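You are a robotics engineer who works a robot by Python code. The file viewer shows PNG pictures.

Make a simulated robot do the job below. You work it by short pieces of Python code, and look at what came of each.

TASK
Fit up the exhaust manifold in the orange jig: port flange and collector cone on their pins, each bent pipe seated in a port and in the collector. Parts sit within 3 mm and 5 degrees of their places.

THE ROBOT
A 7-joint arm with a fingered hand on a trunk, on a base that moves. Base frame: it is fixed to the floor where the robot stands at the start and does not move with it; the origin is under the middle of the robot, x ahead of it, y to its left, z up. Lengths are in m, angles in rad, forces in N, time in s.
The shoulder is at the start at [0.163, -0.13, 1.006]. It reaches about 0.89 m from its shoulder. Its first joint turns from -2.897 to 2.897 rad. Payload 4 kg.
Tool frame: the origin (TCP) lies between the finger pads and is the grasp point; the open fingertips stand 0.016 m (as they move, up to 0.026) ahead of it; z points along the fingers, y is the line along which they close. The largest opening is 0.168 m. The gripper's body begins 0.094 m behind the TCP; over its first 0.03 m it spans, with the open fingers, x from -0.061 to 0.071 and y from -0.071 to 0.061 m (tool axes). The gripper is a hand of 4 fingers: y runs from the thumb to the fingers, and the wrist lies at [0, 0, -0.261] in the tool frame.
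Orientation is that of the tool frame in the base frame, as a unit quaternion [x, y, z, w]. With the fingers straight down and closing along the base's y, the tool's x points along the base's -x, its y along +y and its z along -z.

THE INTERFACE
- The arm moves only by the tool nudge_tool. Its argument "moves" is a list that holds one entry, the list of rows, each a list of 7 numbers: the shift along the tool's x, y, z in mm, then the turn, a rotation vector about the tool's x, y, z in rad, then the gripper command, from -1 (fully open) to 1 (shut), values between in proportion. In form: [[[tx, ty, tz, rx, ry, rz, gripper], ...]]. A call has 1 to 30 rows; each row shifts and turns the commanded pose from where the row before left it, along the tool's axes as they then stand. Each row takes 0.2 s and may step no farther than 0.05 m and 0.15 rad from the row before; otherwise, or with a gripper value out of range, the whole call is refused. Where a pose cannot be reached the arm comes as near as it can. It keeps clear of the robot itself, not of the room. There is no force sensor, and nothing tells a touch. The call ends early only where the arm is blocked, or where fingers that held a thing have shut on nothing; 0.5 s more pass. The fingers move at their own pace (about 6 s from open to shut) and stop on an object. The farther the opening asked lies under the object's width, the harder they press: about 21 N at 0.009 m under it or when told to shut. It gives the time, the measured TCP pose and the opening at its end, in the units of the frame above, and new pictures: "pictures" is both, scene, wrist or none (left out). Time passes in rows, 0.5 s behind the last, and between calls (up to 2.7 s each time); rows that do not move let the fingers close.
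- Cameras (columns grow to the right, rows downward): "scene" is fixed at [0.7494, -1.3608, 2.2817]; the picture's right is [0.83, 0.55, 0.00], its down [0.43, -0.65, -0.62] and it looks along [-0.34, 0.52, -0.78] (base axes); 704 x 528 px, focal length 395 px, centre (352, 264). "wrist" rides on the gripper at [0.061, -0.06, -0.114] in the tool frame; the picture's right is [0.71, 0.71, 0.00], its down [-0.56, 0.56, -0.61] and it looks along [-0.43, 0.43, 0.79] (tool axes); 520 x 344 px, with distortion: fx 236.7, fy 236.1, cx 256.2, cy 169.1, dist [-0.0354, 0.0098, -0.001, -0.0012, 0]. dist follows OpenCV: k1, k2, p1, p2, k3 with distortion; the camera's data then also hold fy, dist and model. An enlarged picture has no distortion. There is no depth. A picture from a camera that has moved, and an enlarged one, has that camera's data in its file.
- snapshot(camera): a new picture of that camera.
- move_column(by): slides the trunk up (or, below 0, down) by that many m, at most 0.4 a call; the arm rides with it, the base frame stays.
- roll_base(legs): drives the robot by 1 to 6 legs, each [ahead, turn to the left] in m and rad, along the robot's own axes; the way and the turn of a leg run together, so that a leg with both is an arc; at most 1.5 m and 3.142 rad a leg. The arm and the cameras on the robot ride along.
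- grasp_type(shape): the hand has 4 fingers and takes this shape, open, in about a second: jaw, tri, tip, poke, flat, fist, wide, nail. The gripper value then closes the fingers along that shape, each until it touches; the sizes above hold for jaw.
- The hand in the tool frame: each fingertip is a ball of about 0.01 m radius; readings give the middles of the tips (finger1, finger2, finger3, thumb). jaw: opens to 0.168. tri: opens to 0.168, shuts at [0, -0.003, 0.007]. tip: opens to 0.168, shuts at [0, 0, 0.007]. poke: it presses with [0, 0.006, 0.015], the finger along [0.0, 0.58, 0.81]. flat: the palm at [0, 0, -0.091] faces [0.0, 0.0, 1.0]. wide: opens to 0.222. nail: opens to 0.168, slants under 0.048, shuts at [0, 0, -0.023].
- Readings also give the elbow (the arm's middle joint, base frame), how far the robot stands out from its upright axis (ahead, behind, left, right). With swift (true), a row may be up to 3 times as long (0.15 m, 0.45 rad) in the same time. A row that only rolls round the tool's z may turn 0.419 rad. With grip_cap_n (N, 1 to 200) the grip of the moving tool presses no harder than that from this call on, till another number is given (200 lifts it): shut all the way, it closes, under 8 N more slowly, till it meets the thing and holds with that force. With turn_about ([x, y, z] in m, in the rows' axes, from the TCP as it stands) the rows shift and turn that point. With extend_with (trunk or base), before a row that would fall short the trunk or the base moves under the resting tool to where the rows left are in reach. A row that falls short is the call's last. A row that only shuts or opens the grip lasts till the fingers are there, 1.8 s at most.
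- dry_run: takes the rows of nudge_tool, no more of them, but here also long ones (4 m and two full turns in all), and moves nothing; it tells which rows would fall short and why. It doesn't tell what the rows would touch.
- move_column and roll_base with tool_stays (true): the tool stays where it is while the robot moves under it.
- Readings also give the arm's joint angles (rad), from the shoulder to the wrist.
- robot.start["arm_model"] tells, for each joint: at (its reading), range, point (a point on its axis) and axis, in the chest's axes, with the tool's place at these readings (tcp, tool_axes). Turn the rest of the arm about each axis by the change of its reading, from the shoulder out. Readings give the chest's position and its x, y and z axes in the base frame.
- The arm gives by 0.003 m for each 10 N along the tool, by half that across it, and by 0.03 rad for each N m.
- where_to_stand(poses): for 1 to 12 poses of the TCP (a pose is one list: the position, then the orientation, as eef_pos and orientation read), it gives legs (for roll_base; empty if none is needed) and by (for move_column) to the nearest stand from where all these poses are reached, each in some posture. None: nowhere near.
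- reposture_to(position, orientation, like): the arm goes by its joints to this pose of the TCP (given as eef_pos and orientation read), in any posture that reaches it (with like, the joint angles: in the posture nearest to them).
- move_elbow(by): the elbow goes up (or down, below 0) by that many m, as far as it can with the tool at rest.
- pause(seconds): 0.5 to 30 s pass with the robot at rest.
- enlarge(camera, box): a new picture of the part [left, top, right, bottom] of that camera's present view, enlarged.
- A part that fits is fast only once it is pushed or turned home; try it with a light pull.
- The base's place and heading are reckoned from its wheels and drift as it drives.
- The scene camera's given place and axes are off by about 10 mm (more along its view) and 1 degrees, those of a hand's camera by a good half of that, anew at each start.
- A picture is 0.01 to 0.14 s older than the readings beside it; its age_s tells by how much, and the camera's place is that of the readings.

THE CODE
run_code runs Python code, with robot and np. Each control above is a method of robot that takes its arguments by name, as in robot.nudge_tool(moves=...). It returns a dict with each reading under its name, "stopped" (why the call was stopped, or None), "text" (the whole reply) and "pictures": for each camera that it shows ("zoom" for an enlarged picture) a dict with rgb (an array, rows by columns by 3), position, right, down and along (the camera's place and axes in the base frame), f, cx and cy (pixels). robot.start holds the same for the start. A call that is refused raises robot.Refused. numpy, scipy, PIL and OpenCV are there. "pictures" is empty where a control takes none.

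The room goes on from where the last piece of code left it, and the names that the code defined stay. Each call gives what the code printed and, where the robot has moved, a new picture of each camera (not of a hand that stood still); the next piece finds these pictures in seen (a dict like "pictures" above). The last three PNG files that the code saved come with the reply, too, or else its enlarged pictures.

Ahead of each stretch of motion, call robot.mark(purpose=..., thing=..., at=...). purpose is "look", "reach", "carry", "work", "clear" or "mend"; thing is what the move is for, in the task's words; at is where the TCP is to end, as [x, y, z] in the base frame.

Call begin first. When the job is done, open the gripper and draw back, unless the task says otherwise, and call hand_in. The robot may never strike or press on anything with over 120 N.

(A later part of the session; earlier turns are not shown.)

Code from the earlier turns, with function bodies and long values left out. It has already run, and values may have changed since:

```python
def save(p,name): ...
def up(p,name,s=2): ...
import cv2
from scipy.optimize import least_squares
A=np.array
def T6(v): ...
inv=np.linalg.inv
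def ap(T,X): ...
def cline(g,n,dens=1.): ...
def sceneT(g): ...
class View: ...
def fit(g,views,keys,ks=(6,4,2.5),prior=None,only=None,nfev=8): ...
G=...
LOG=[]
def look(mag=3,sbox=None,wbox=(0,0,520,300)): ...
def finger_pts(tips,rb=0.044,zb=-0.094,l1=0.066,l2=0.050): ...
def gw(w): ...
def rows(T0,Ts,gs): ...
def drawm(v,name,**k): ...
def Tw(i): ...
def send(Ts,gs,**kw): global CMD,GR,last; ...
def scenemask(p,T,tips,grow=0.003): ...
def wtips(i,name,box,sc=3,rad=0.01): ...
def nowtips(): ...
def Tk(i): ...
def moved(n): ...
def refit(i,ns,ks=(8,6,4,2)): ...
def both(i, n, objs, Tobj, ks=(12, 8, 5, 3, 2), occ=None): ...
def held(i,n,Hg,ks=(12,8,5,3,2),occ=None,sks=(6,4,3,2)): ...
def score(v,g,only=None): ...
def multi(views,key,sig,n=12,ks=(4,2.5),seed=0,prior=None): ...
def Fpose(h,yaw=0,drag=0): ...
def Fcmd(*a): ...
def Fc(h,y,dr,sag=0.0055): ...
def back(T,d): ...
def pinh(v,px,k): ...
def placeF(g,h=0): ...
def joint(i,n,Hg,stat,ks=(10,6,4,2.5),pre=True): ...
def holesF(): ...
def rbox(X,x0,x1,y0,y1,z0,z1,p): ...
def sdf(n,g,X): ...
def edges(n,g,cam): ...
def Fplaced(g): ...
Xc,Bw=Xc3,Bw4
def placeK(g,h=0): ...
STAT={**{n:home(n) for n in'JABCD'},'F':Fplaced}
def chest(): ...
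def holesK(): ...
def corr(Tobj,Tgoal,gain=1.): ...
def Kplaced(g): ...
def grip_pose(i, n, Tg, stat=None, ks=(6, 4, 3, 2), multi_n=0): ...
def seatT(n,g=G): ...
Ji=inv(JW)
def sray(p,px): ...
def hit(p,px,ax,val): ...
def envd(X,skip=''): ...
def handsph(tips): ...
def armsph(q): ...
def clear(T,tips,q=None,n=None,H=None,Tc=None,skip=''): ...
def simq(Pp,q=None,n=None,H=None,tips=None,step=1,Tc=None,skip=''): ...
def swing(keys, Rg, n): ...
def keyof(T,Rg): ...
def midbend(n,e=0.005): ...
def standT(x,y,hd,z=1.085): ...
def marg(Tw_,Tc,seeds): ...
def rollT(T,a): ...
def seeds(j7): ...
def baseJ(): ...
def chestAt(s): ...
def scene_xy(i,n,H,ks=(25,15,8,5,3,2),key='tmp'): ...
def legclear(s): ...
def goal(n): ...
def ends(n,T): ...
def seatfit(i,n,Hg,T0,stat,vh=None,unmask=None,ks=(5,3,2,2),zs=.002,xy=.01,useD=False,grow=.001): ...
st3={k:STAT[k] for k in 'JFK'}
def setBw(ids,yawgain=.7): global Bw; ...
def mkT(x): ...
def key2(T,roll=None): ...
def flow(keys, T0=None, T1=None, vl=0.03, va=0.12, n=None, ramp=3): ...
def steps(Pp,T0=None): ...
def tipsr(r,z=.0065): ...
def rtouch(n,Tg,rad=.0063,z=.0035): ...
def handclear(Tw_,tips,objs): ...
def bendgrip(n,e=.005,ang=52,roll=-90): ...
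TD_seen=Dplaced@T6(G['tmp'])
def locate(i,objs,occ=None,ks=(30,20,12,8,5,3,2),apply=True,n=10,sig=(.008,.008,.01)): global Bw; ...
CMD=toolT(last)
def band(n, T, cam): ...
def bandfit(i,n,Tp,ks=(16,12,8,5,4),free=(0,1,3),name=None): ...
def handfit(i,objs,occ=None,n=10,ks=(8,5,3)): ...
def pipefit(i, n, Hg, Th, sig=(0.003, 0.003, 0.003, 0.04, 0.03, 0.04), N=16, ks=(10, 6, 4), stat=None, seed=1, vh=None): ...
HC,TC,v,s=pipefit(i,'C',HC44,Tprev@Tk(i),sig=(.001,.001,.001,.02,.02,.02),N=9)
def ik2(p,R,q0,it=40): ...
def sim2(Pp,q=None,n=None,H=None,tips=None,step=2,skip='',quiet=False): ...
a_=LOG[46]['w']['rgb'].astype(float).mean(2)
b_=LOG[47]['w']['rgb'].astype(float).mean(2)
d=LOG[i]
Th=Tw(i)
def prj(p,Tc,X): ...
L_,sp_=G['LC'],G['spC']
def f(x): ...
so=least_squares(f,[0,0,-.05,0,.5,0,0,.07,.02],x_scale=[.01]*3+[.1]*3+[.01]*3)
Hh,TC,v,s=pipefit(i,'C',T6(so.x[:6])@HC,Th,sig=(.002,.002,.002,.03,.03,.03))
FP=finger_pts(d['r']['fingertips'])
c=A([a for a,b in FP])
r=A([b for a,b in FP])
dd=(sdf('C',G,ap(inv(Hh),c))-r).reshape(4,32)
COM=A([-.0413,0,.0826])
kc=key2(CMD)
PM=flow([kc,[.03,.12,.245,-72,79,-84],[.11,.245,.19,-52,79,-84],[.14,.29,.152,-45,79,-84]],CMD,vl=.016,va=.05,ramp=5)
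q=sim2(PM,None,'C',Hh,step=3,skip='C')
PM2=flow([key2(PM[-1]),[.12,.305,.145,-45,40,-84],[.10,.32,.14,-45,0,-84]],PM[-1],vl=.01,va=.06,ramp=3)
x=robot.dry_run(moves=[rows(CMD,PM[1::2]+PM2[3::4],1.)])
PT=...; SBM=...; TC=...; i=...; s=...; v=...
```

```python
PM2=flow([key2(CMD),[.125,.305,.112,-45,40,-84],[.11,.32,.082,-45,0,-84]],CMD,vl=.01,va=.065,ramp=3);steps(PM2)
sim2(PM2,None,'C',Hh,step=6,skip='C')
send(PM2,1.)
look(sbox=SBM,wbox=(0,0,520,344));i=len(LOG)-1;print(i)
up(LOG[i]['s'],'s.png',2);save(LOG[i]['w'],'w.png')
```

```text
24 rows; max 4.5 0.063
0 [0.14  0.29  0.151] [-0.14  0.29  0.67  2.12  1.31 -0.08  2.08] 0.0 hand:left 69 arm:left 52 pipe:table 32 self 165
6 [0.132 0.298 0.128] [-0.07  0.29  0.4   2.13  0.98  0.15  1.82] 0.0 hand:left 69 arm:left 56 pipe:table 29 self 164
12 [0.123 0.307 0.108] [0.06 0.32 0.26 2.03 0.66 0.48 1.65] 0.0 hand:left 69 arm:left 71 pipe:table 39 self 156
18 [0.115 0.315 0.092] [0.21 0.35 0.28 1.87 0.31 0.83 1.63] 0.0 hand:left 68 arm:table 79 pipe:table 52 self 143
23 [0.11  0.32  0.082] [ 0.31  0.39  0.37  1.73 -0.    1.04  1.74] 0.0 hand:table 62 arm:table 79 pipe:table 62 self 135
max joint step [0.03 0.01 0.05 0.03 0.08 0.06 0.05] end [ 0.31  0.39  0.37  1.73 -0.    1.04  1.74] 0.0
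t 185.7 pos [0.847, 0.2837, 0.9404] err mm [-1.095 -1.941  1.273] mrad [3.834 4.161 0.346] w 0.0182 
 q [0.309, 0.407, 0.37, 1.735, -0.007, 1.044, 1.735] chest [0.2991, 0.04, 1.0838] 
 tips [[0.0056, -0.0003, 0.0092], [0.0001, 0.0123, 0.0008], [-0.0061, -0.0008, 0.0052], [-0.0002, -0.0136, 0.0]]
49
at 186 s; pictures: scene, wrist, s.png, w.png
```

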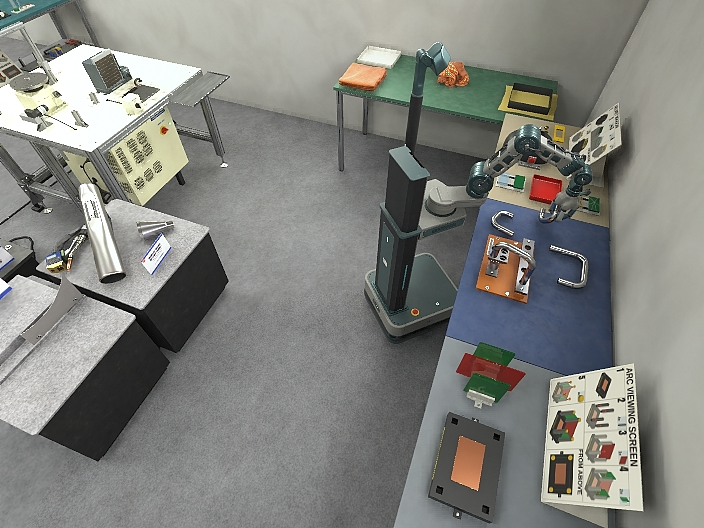

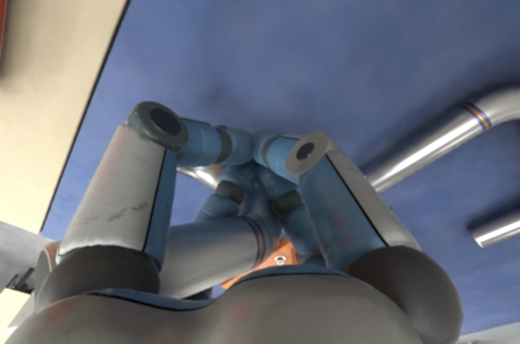

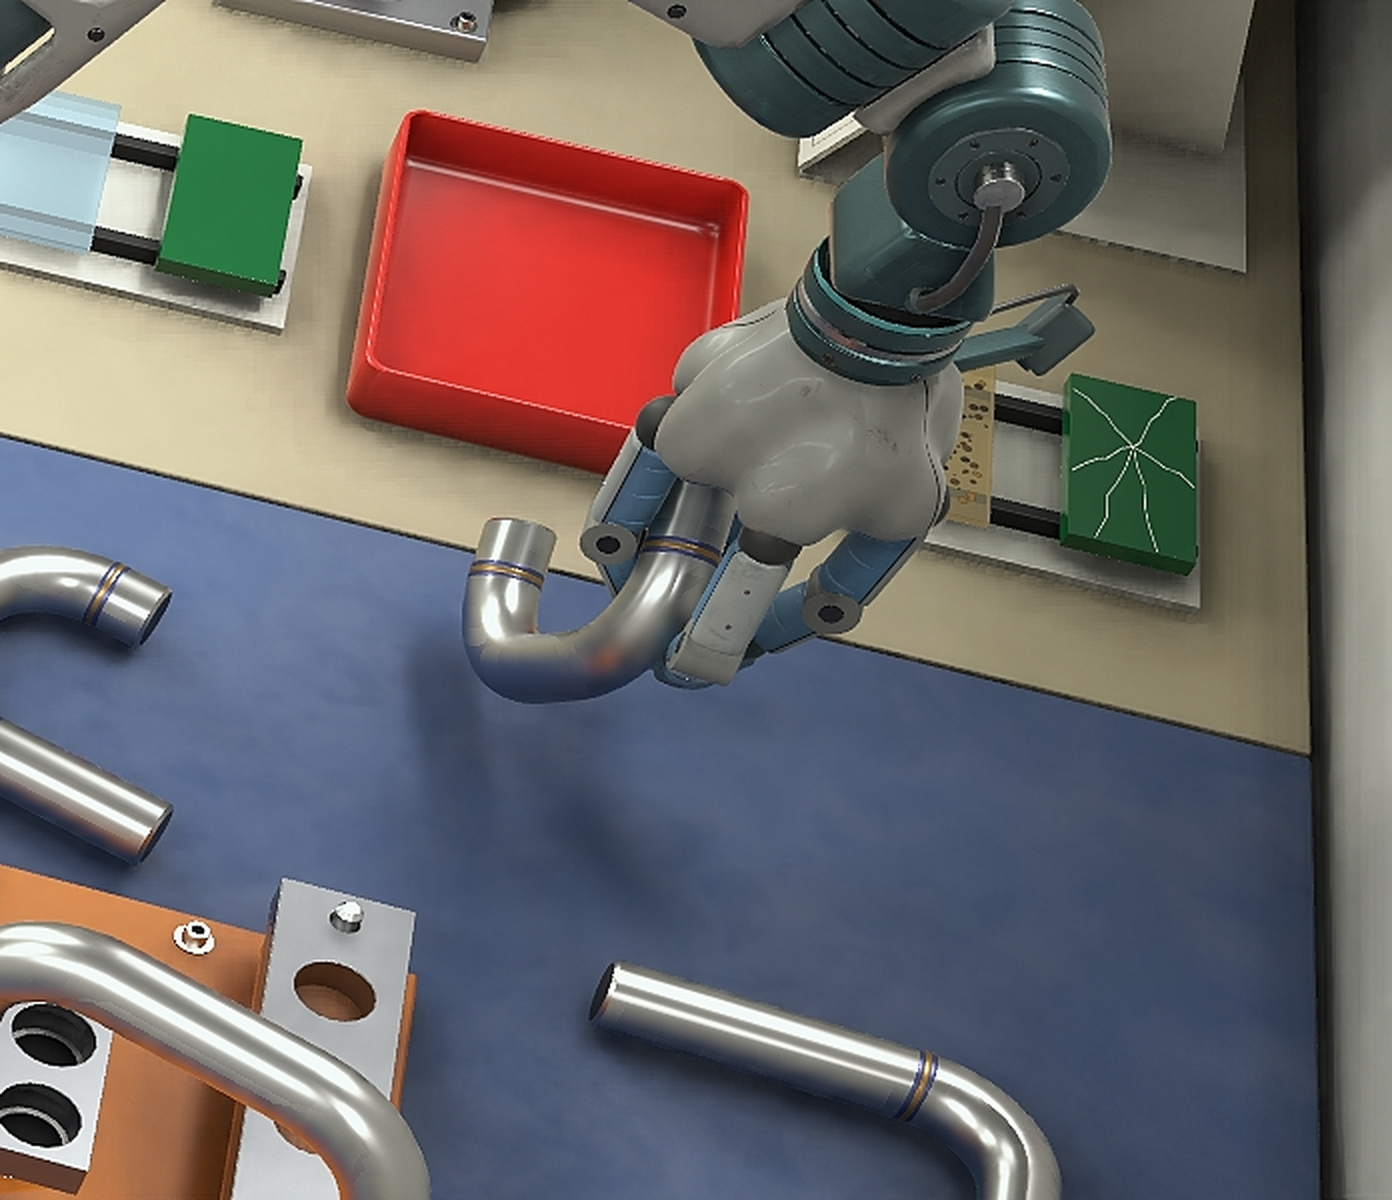

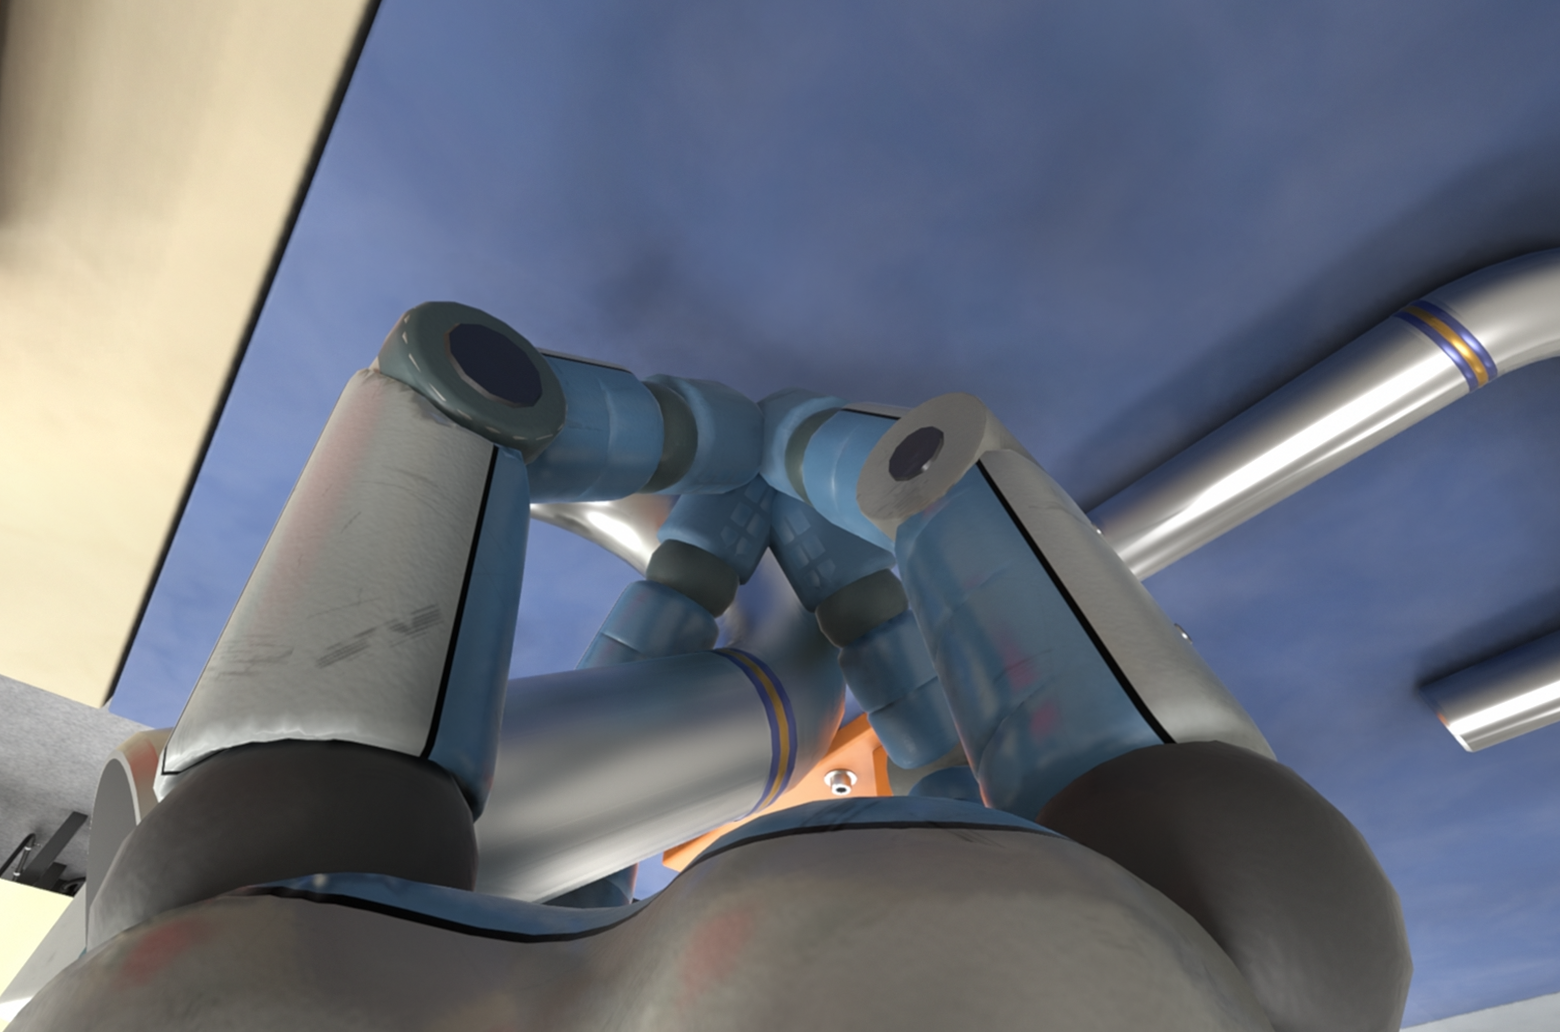

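```python
i=49;d=LOG[i];Th=Tk(i)
def f(x):
    T=Th@T6(x[:6])@Hh
    r=[(prj(d['s'],sceneT(G),ap(T,A([[0,0,L_],[-sp_,0,L_],[-sp_,0,.056],[-sp_/2+x[6],0,L_+.042]])))-A([[684,553],[507,574],[520,528],[590,660]])/2).ravel()]
    r+=[(prj(d['w'],Th@Xc,ap(T,A([[0,0,L_],[0,0,0]])))-A([[738,732],[125,860]])).ravel()/A([4,4,10,20])]
    return np.r_[np.concatenate(r),x[6]*200]
so=least_squares(f,np.zeros(7),x_scale=[.01]*3+[.1]*3+[.01]);print(so.x,so.fun.round(1))
Hh3,TC,v,s=pipefit(i,'C',T6(so.x[:6])@Hh,Th,sig=(.002,.002,.002,.03,.03,.03))
print(np.round(Hh3,3));print(np.round(Ji@TC,3));print((ap(Ji@TC,PT)*1000).round(1));drawm(v,'w.png',sc=1);drawm(s,'s.png',sc=2)
def touches(H,tips,n='C'):
    FP=finger_pts(tips);c=A([a for a,b in FP]);r=A([b for a,b in FP]);dd=(sdf(n,G,ap(inv(H),c))-r).reshape(4,32)
    for k in range(4): j=dd[k].argmin();print(k,j,(dd[k].min()*1000).round(1),c.reshape(4,32,3)[k,j],ap(inv(H),c.reshape(4,32,3)[k,j]))
touches(Hh3,d['r']['fingertips']);print('COM tool',ap(Hh3,COM),'COM jig',ap(Ji@TC,COM));X=ap(Ji@TC,cline(G,'C')[0]);print('lowest',X[X[:,2].argmin()])
```

```text
[0.019 0.017 0.004 0.007 0.326 0.303 0.019] [ 2.6  2.8 -1.5  0.8  1.5 -0.7 -0.8  1.3 -3.1  1.4 -0.5  0.5  3.7]
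74.0 [  1.53   -2.215  -0.347  31.151  73.473 -23.85 ] [-1.588  0.507  0.709]
74.0 [  1.529  -2.215  -0.346  31.155  73.45  -23.852] [-1.586  0.51   0.706]
69.3 [  1.272  -2.097  -0.213  31.617  69.048 -19.664] [-1.324  0.501  0.509]
67.8 [  1.13   -2.054  -0.15   31.556  66.178 -18.045] [-1.171  0.456  0.465]
{'C': (28, 0.15)} {'C': (70, 0.23)} [  1.692  -2.108  -0.435  28.913  76.85  -26.361] [0.057 0.051 0.041 0.844 0.863 1.694] [-1.773  0.945  0.59 ]
[[ 0.437 -0.896  0.079 -0.026]
 [ 0.498  0.314  0.809 -0.053]
 [-0.749 -0.314  0.583 -0.089]
 [ 0.     0.     0.     1.   ]]
[[ 0.387 -0.922 -0.008  0.085]
 [-0.541 -0.221 -0.811  0.375]
 [ 0.746  0.318 -0.585  0.172]
 [ 0.     0.     0.     1.   ]]
[[ 85.3 374.9 172.2]
 [ 79.8 293.7 100.1]
 [ 48.1 338.1  38.9]
 [ 43.8 386.8  60.3]]
0 29 20.8 [ 0.006 -0.     0.009] [-0.034 -0.043  0.103]
1 23 -1.5 [ 0.     0.032 -0.017] [-0.    -0.019  0.113]
2 10 -2.4 [-0.045 -0.    -0.056] [-0.007  0.023  0.061]
3 31 -2.4 [ 0.    -0.043 -0.094] [ 0.02  -0.019  0.007]
COM tool [-0.038 -0.007 -0.01 ] COM jig [0.069 0.33  0.093]
lowest [0.047 0.342 0.039]
at 186 s; pictures: w.png, s.png
```

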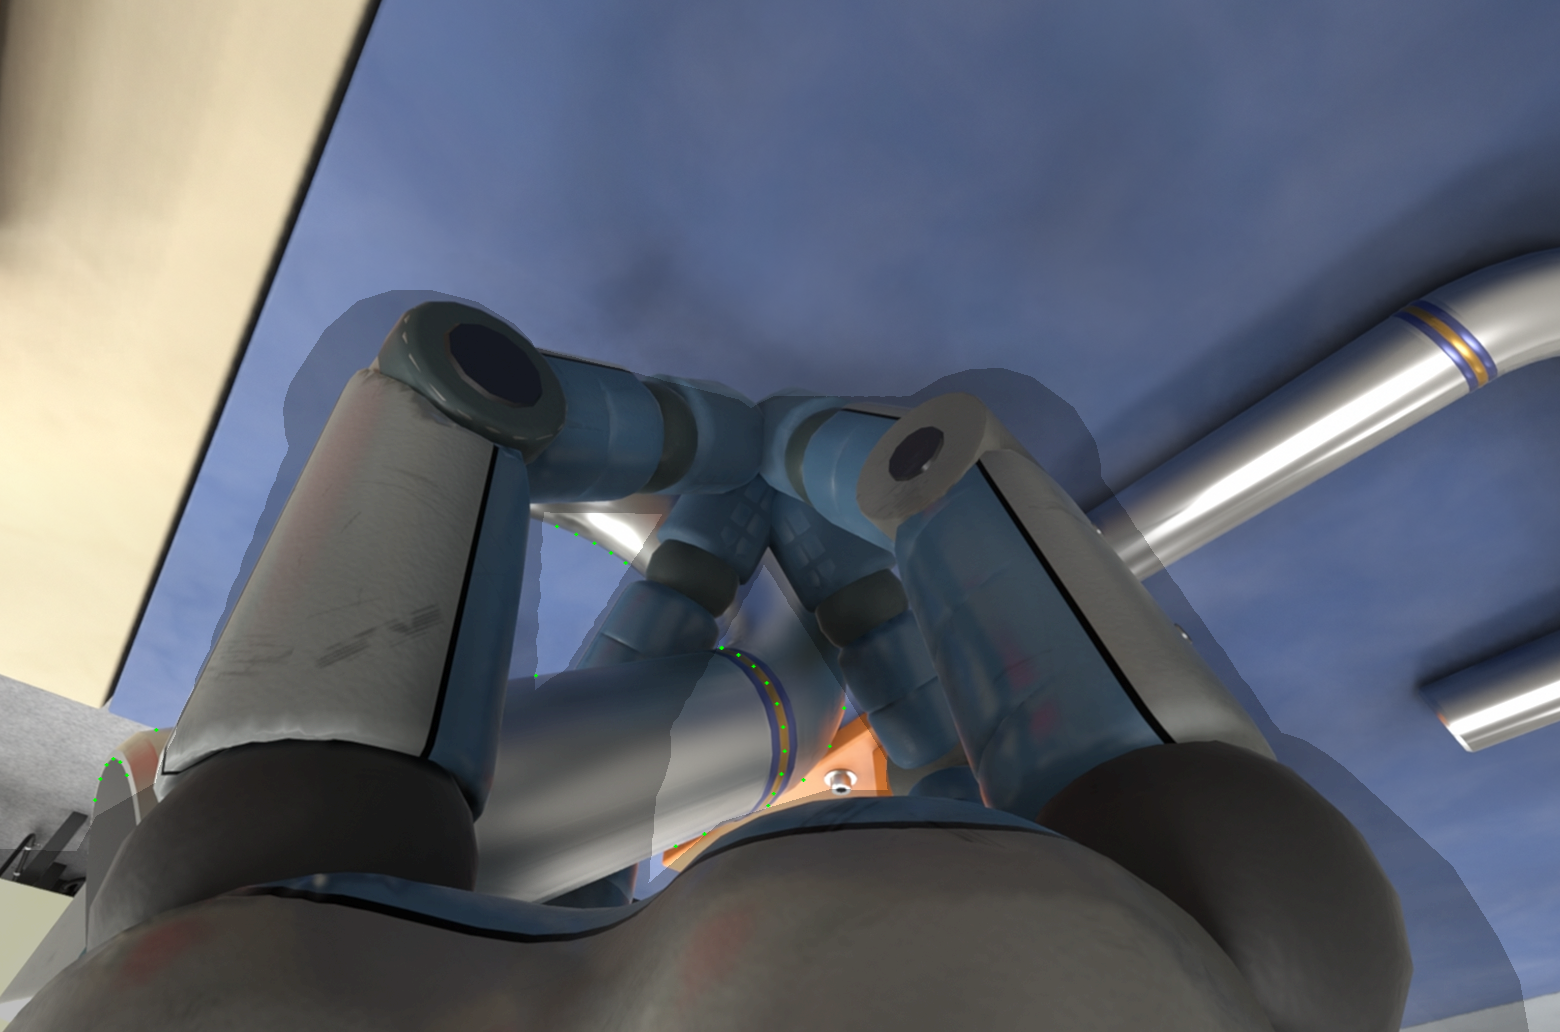

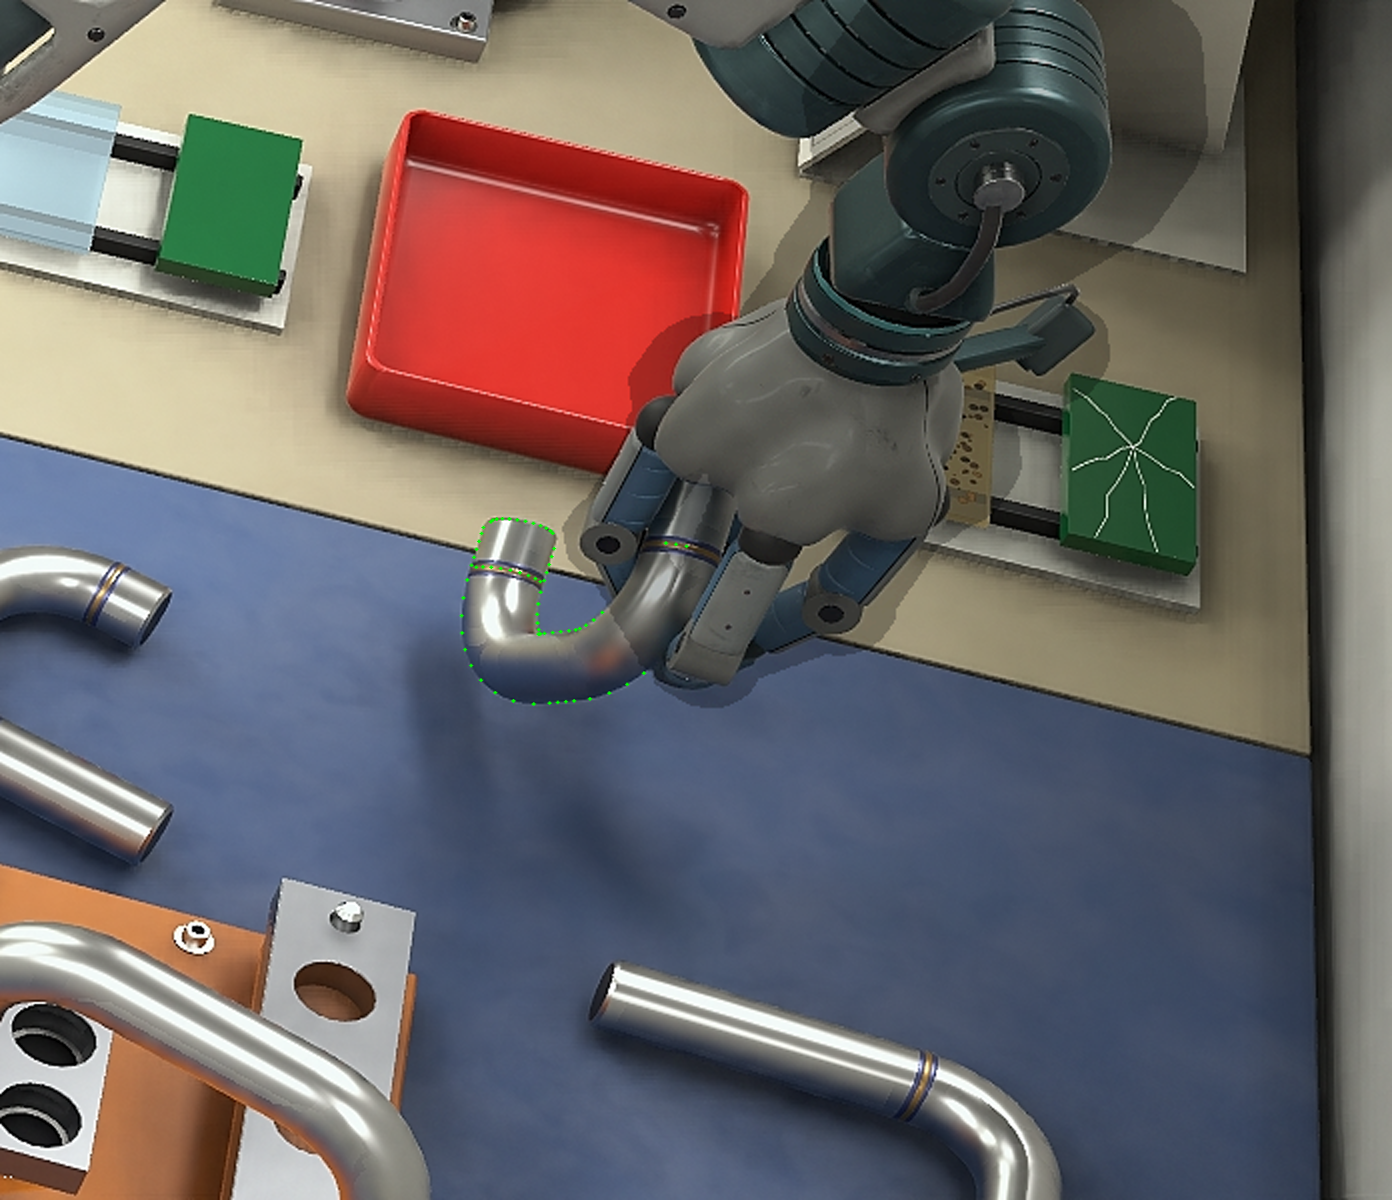

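```python
PM3=flow([[.11,.32,.082,-45,0,-84],[.118,.321,.058,-45,0,-84],[.15,.324,.042,-45,0,-84],[.178,.325,.025,-45,0,-84]],CMD,vl=.007,ramp=3);steps(PM3)
send(PM3,1.)
SBM=[515,175,631,275];look(sbox=SBM,wbox=(0,0,520,344));i=len(LOG)-1;print(i)
up(LOG[i]['s'],'s.png',2);save(LOG[i]['w'],'w.png')
```

```text
16 rows; max 6.8 0.0
t 189.1 pos [0.9113, 0.3033, 0.8815] err mm [-2.69   0.143 -0.627] mrad [-1.999 -0.082  0.346] w 0.0175 
 q [0.358, 0.33, 0.691, 1.436, 0.002, 1.016, 1.756] chest [0.2992, 0.04, 1.0838] 
 tips [[0.0056, -0.0003, 0.0092], [-0.0004, 0.0109, 0.0018], [-0.0061, -0.0008, 0.0052], [-0.0002, -0.0136, 0.0]]
50
at 189 s; pictures: scene, wrist, s.png, w.png
```

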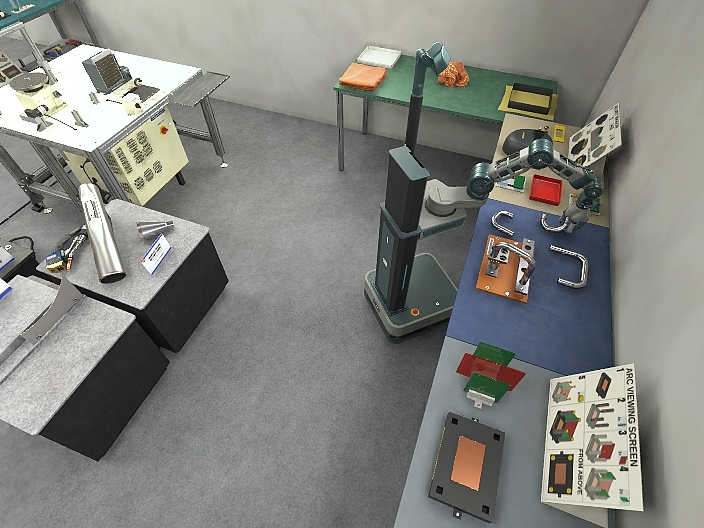

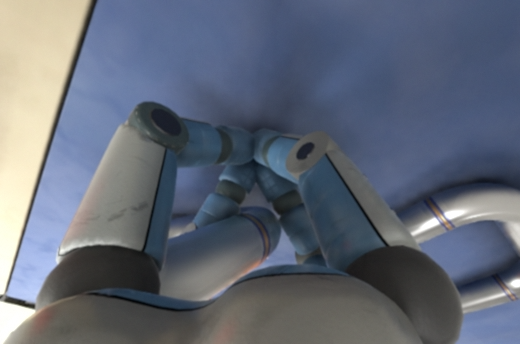

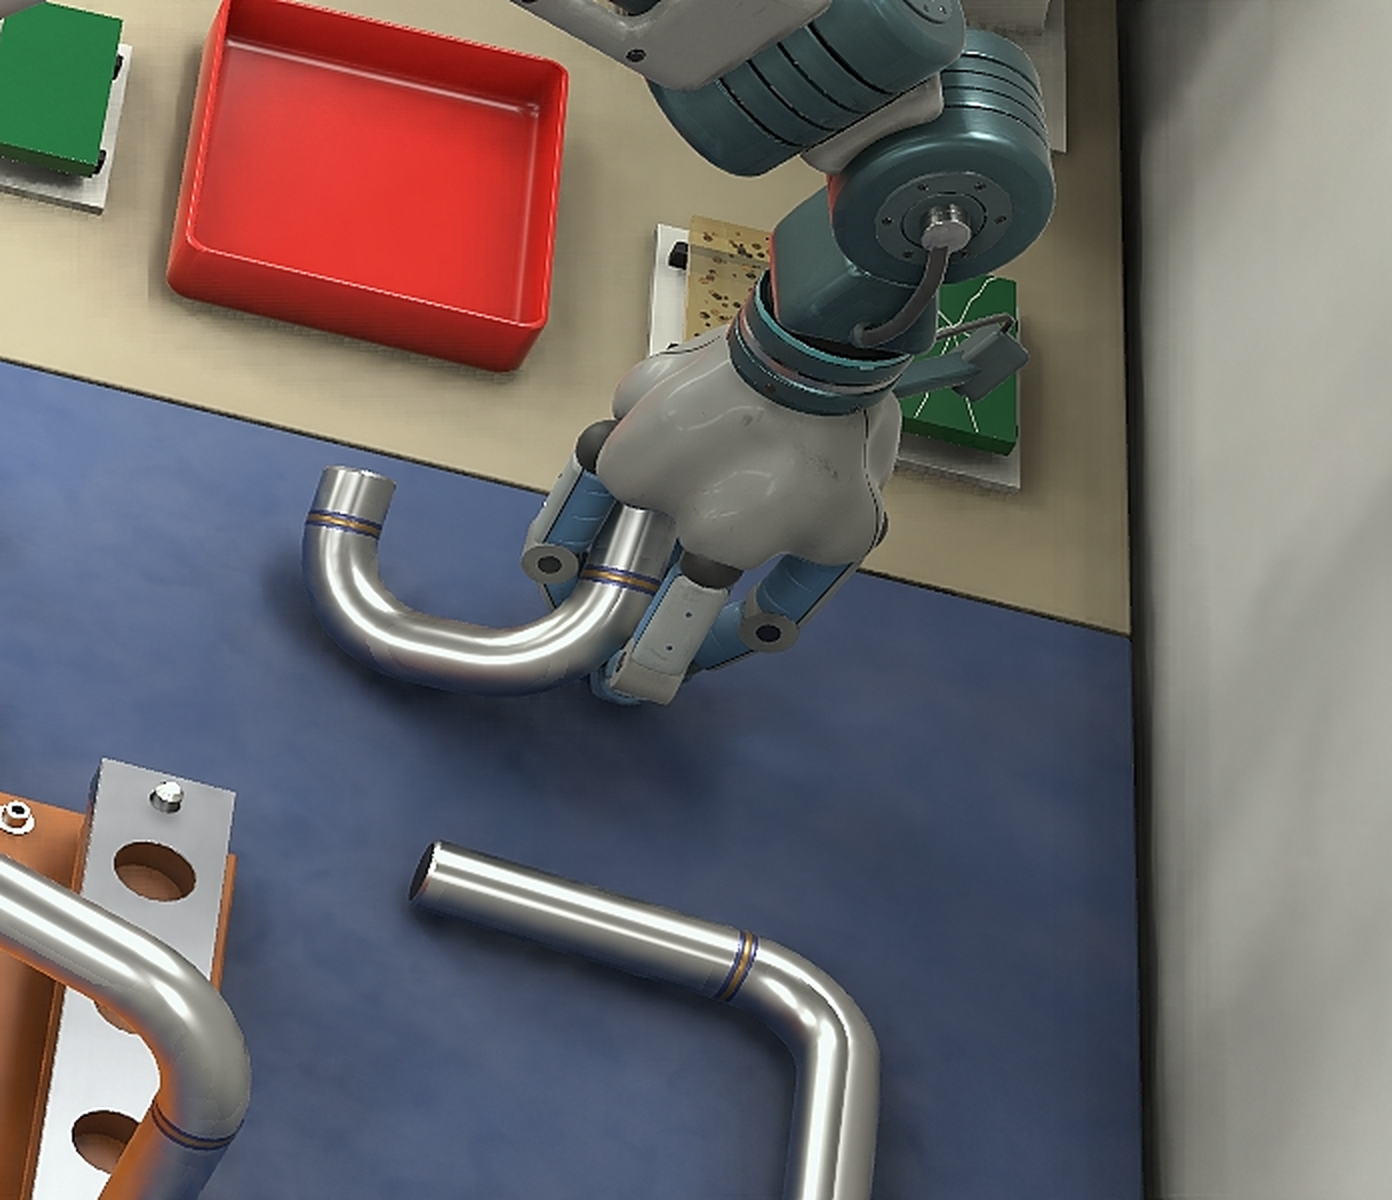

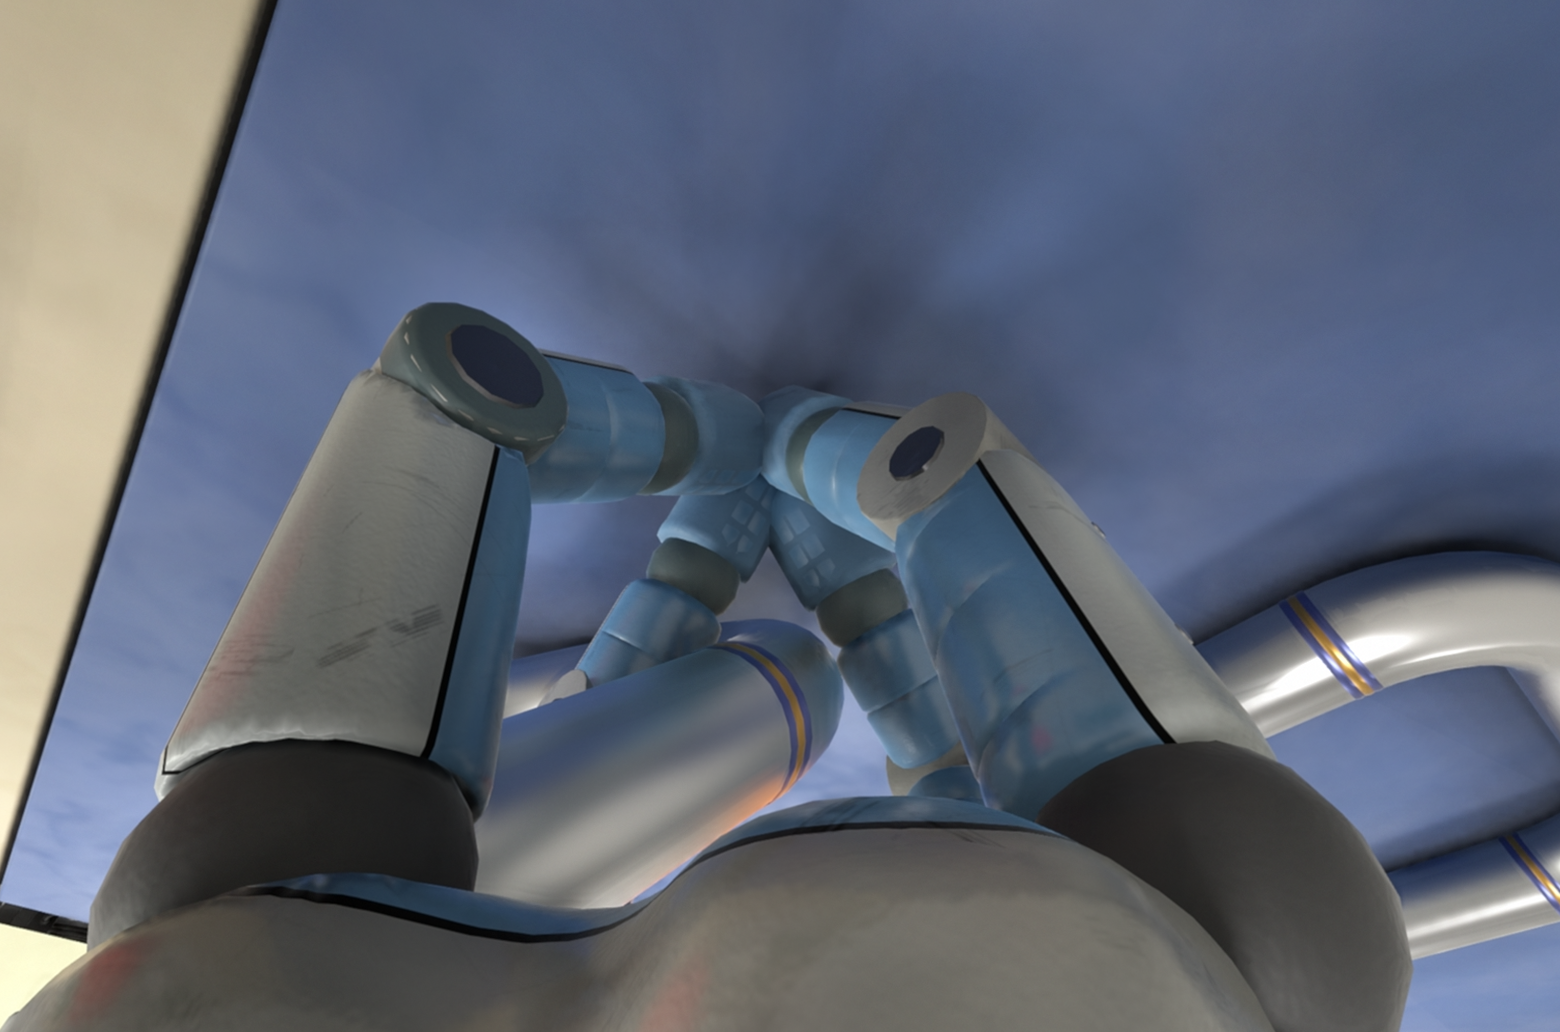

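```python
send([CMD]*2,[gw(.04),gw(.08)])
look(sbox=SBM,wbox=(0,0,520,344));i=len(LOG)-1;print(i)
up(LOG[i]['s'],'s.png',2);save(LOG[i]['w'],'w.png')
```

```text
t 191.1 pos [0.9117, 0.3031, 0.8812] err mm [-2.29  -0.057 -0.927] mrad [ 0.082 -1.999  0.346] w 0.08 
 q [0.358, 0.332, 0.689, 1.438, 0.002, 1.011, 1.752] chest [0.2991, 0.04, 1.0838] 
 tips [[0.049, 0.0003, 0.0079], [0.0007, 0.0496, 0.0063], [-0.0496, -0.0002, 0.0069], [0.0002, -0.0498, 0.0067]]
51
at 191 s; pictures: scene, wrist, s.png, w.png
```

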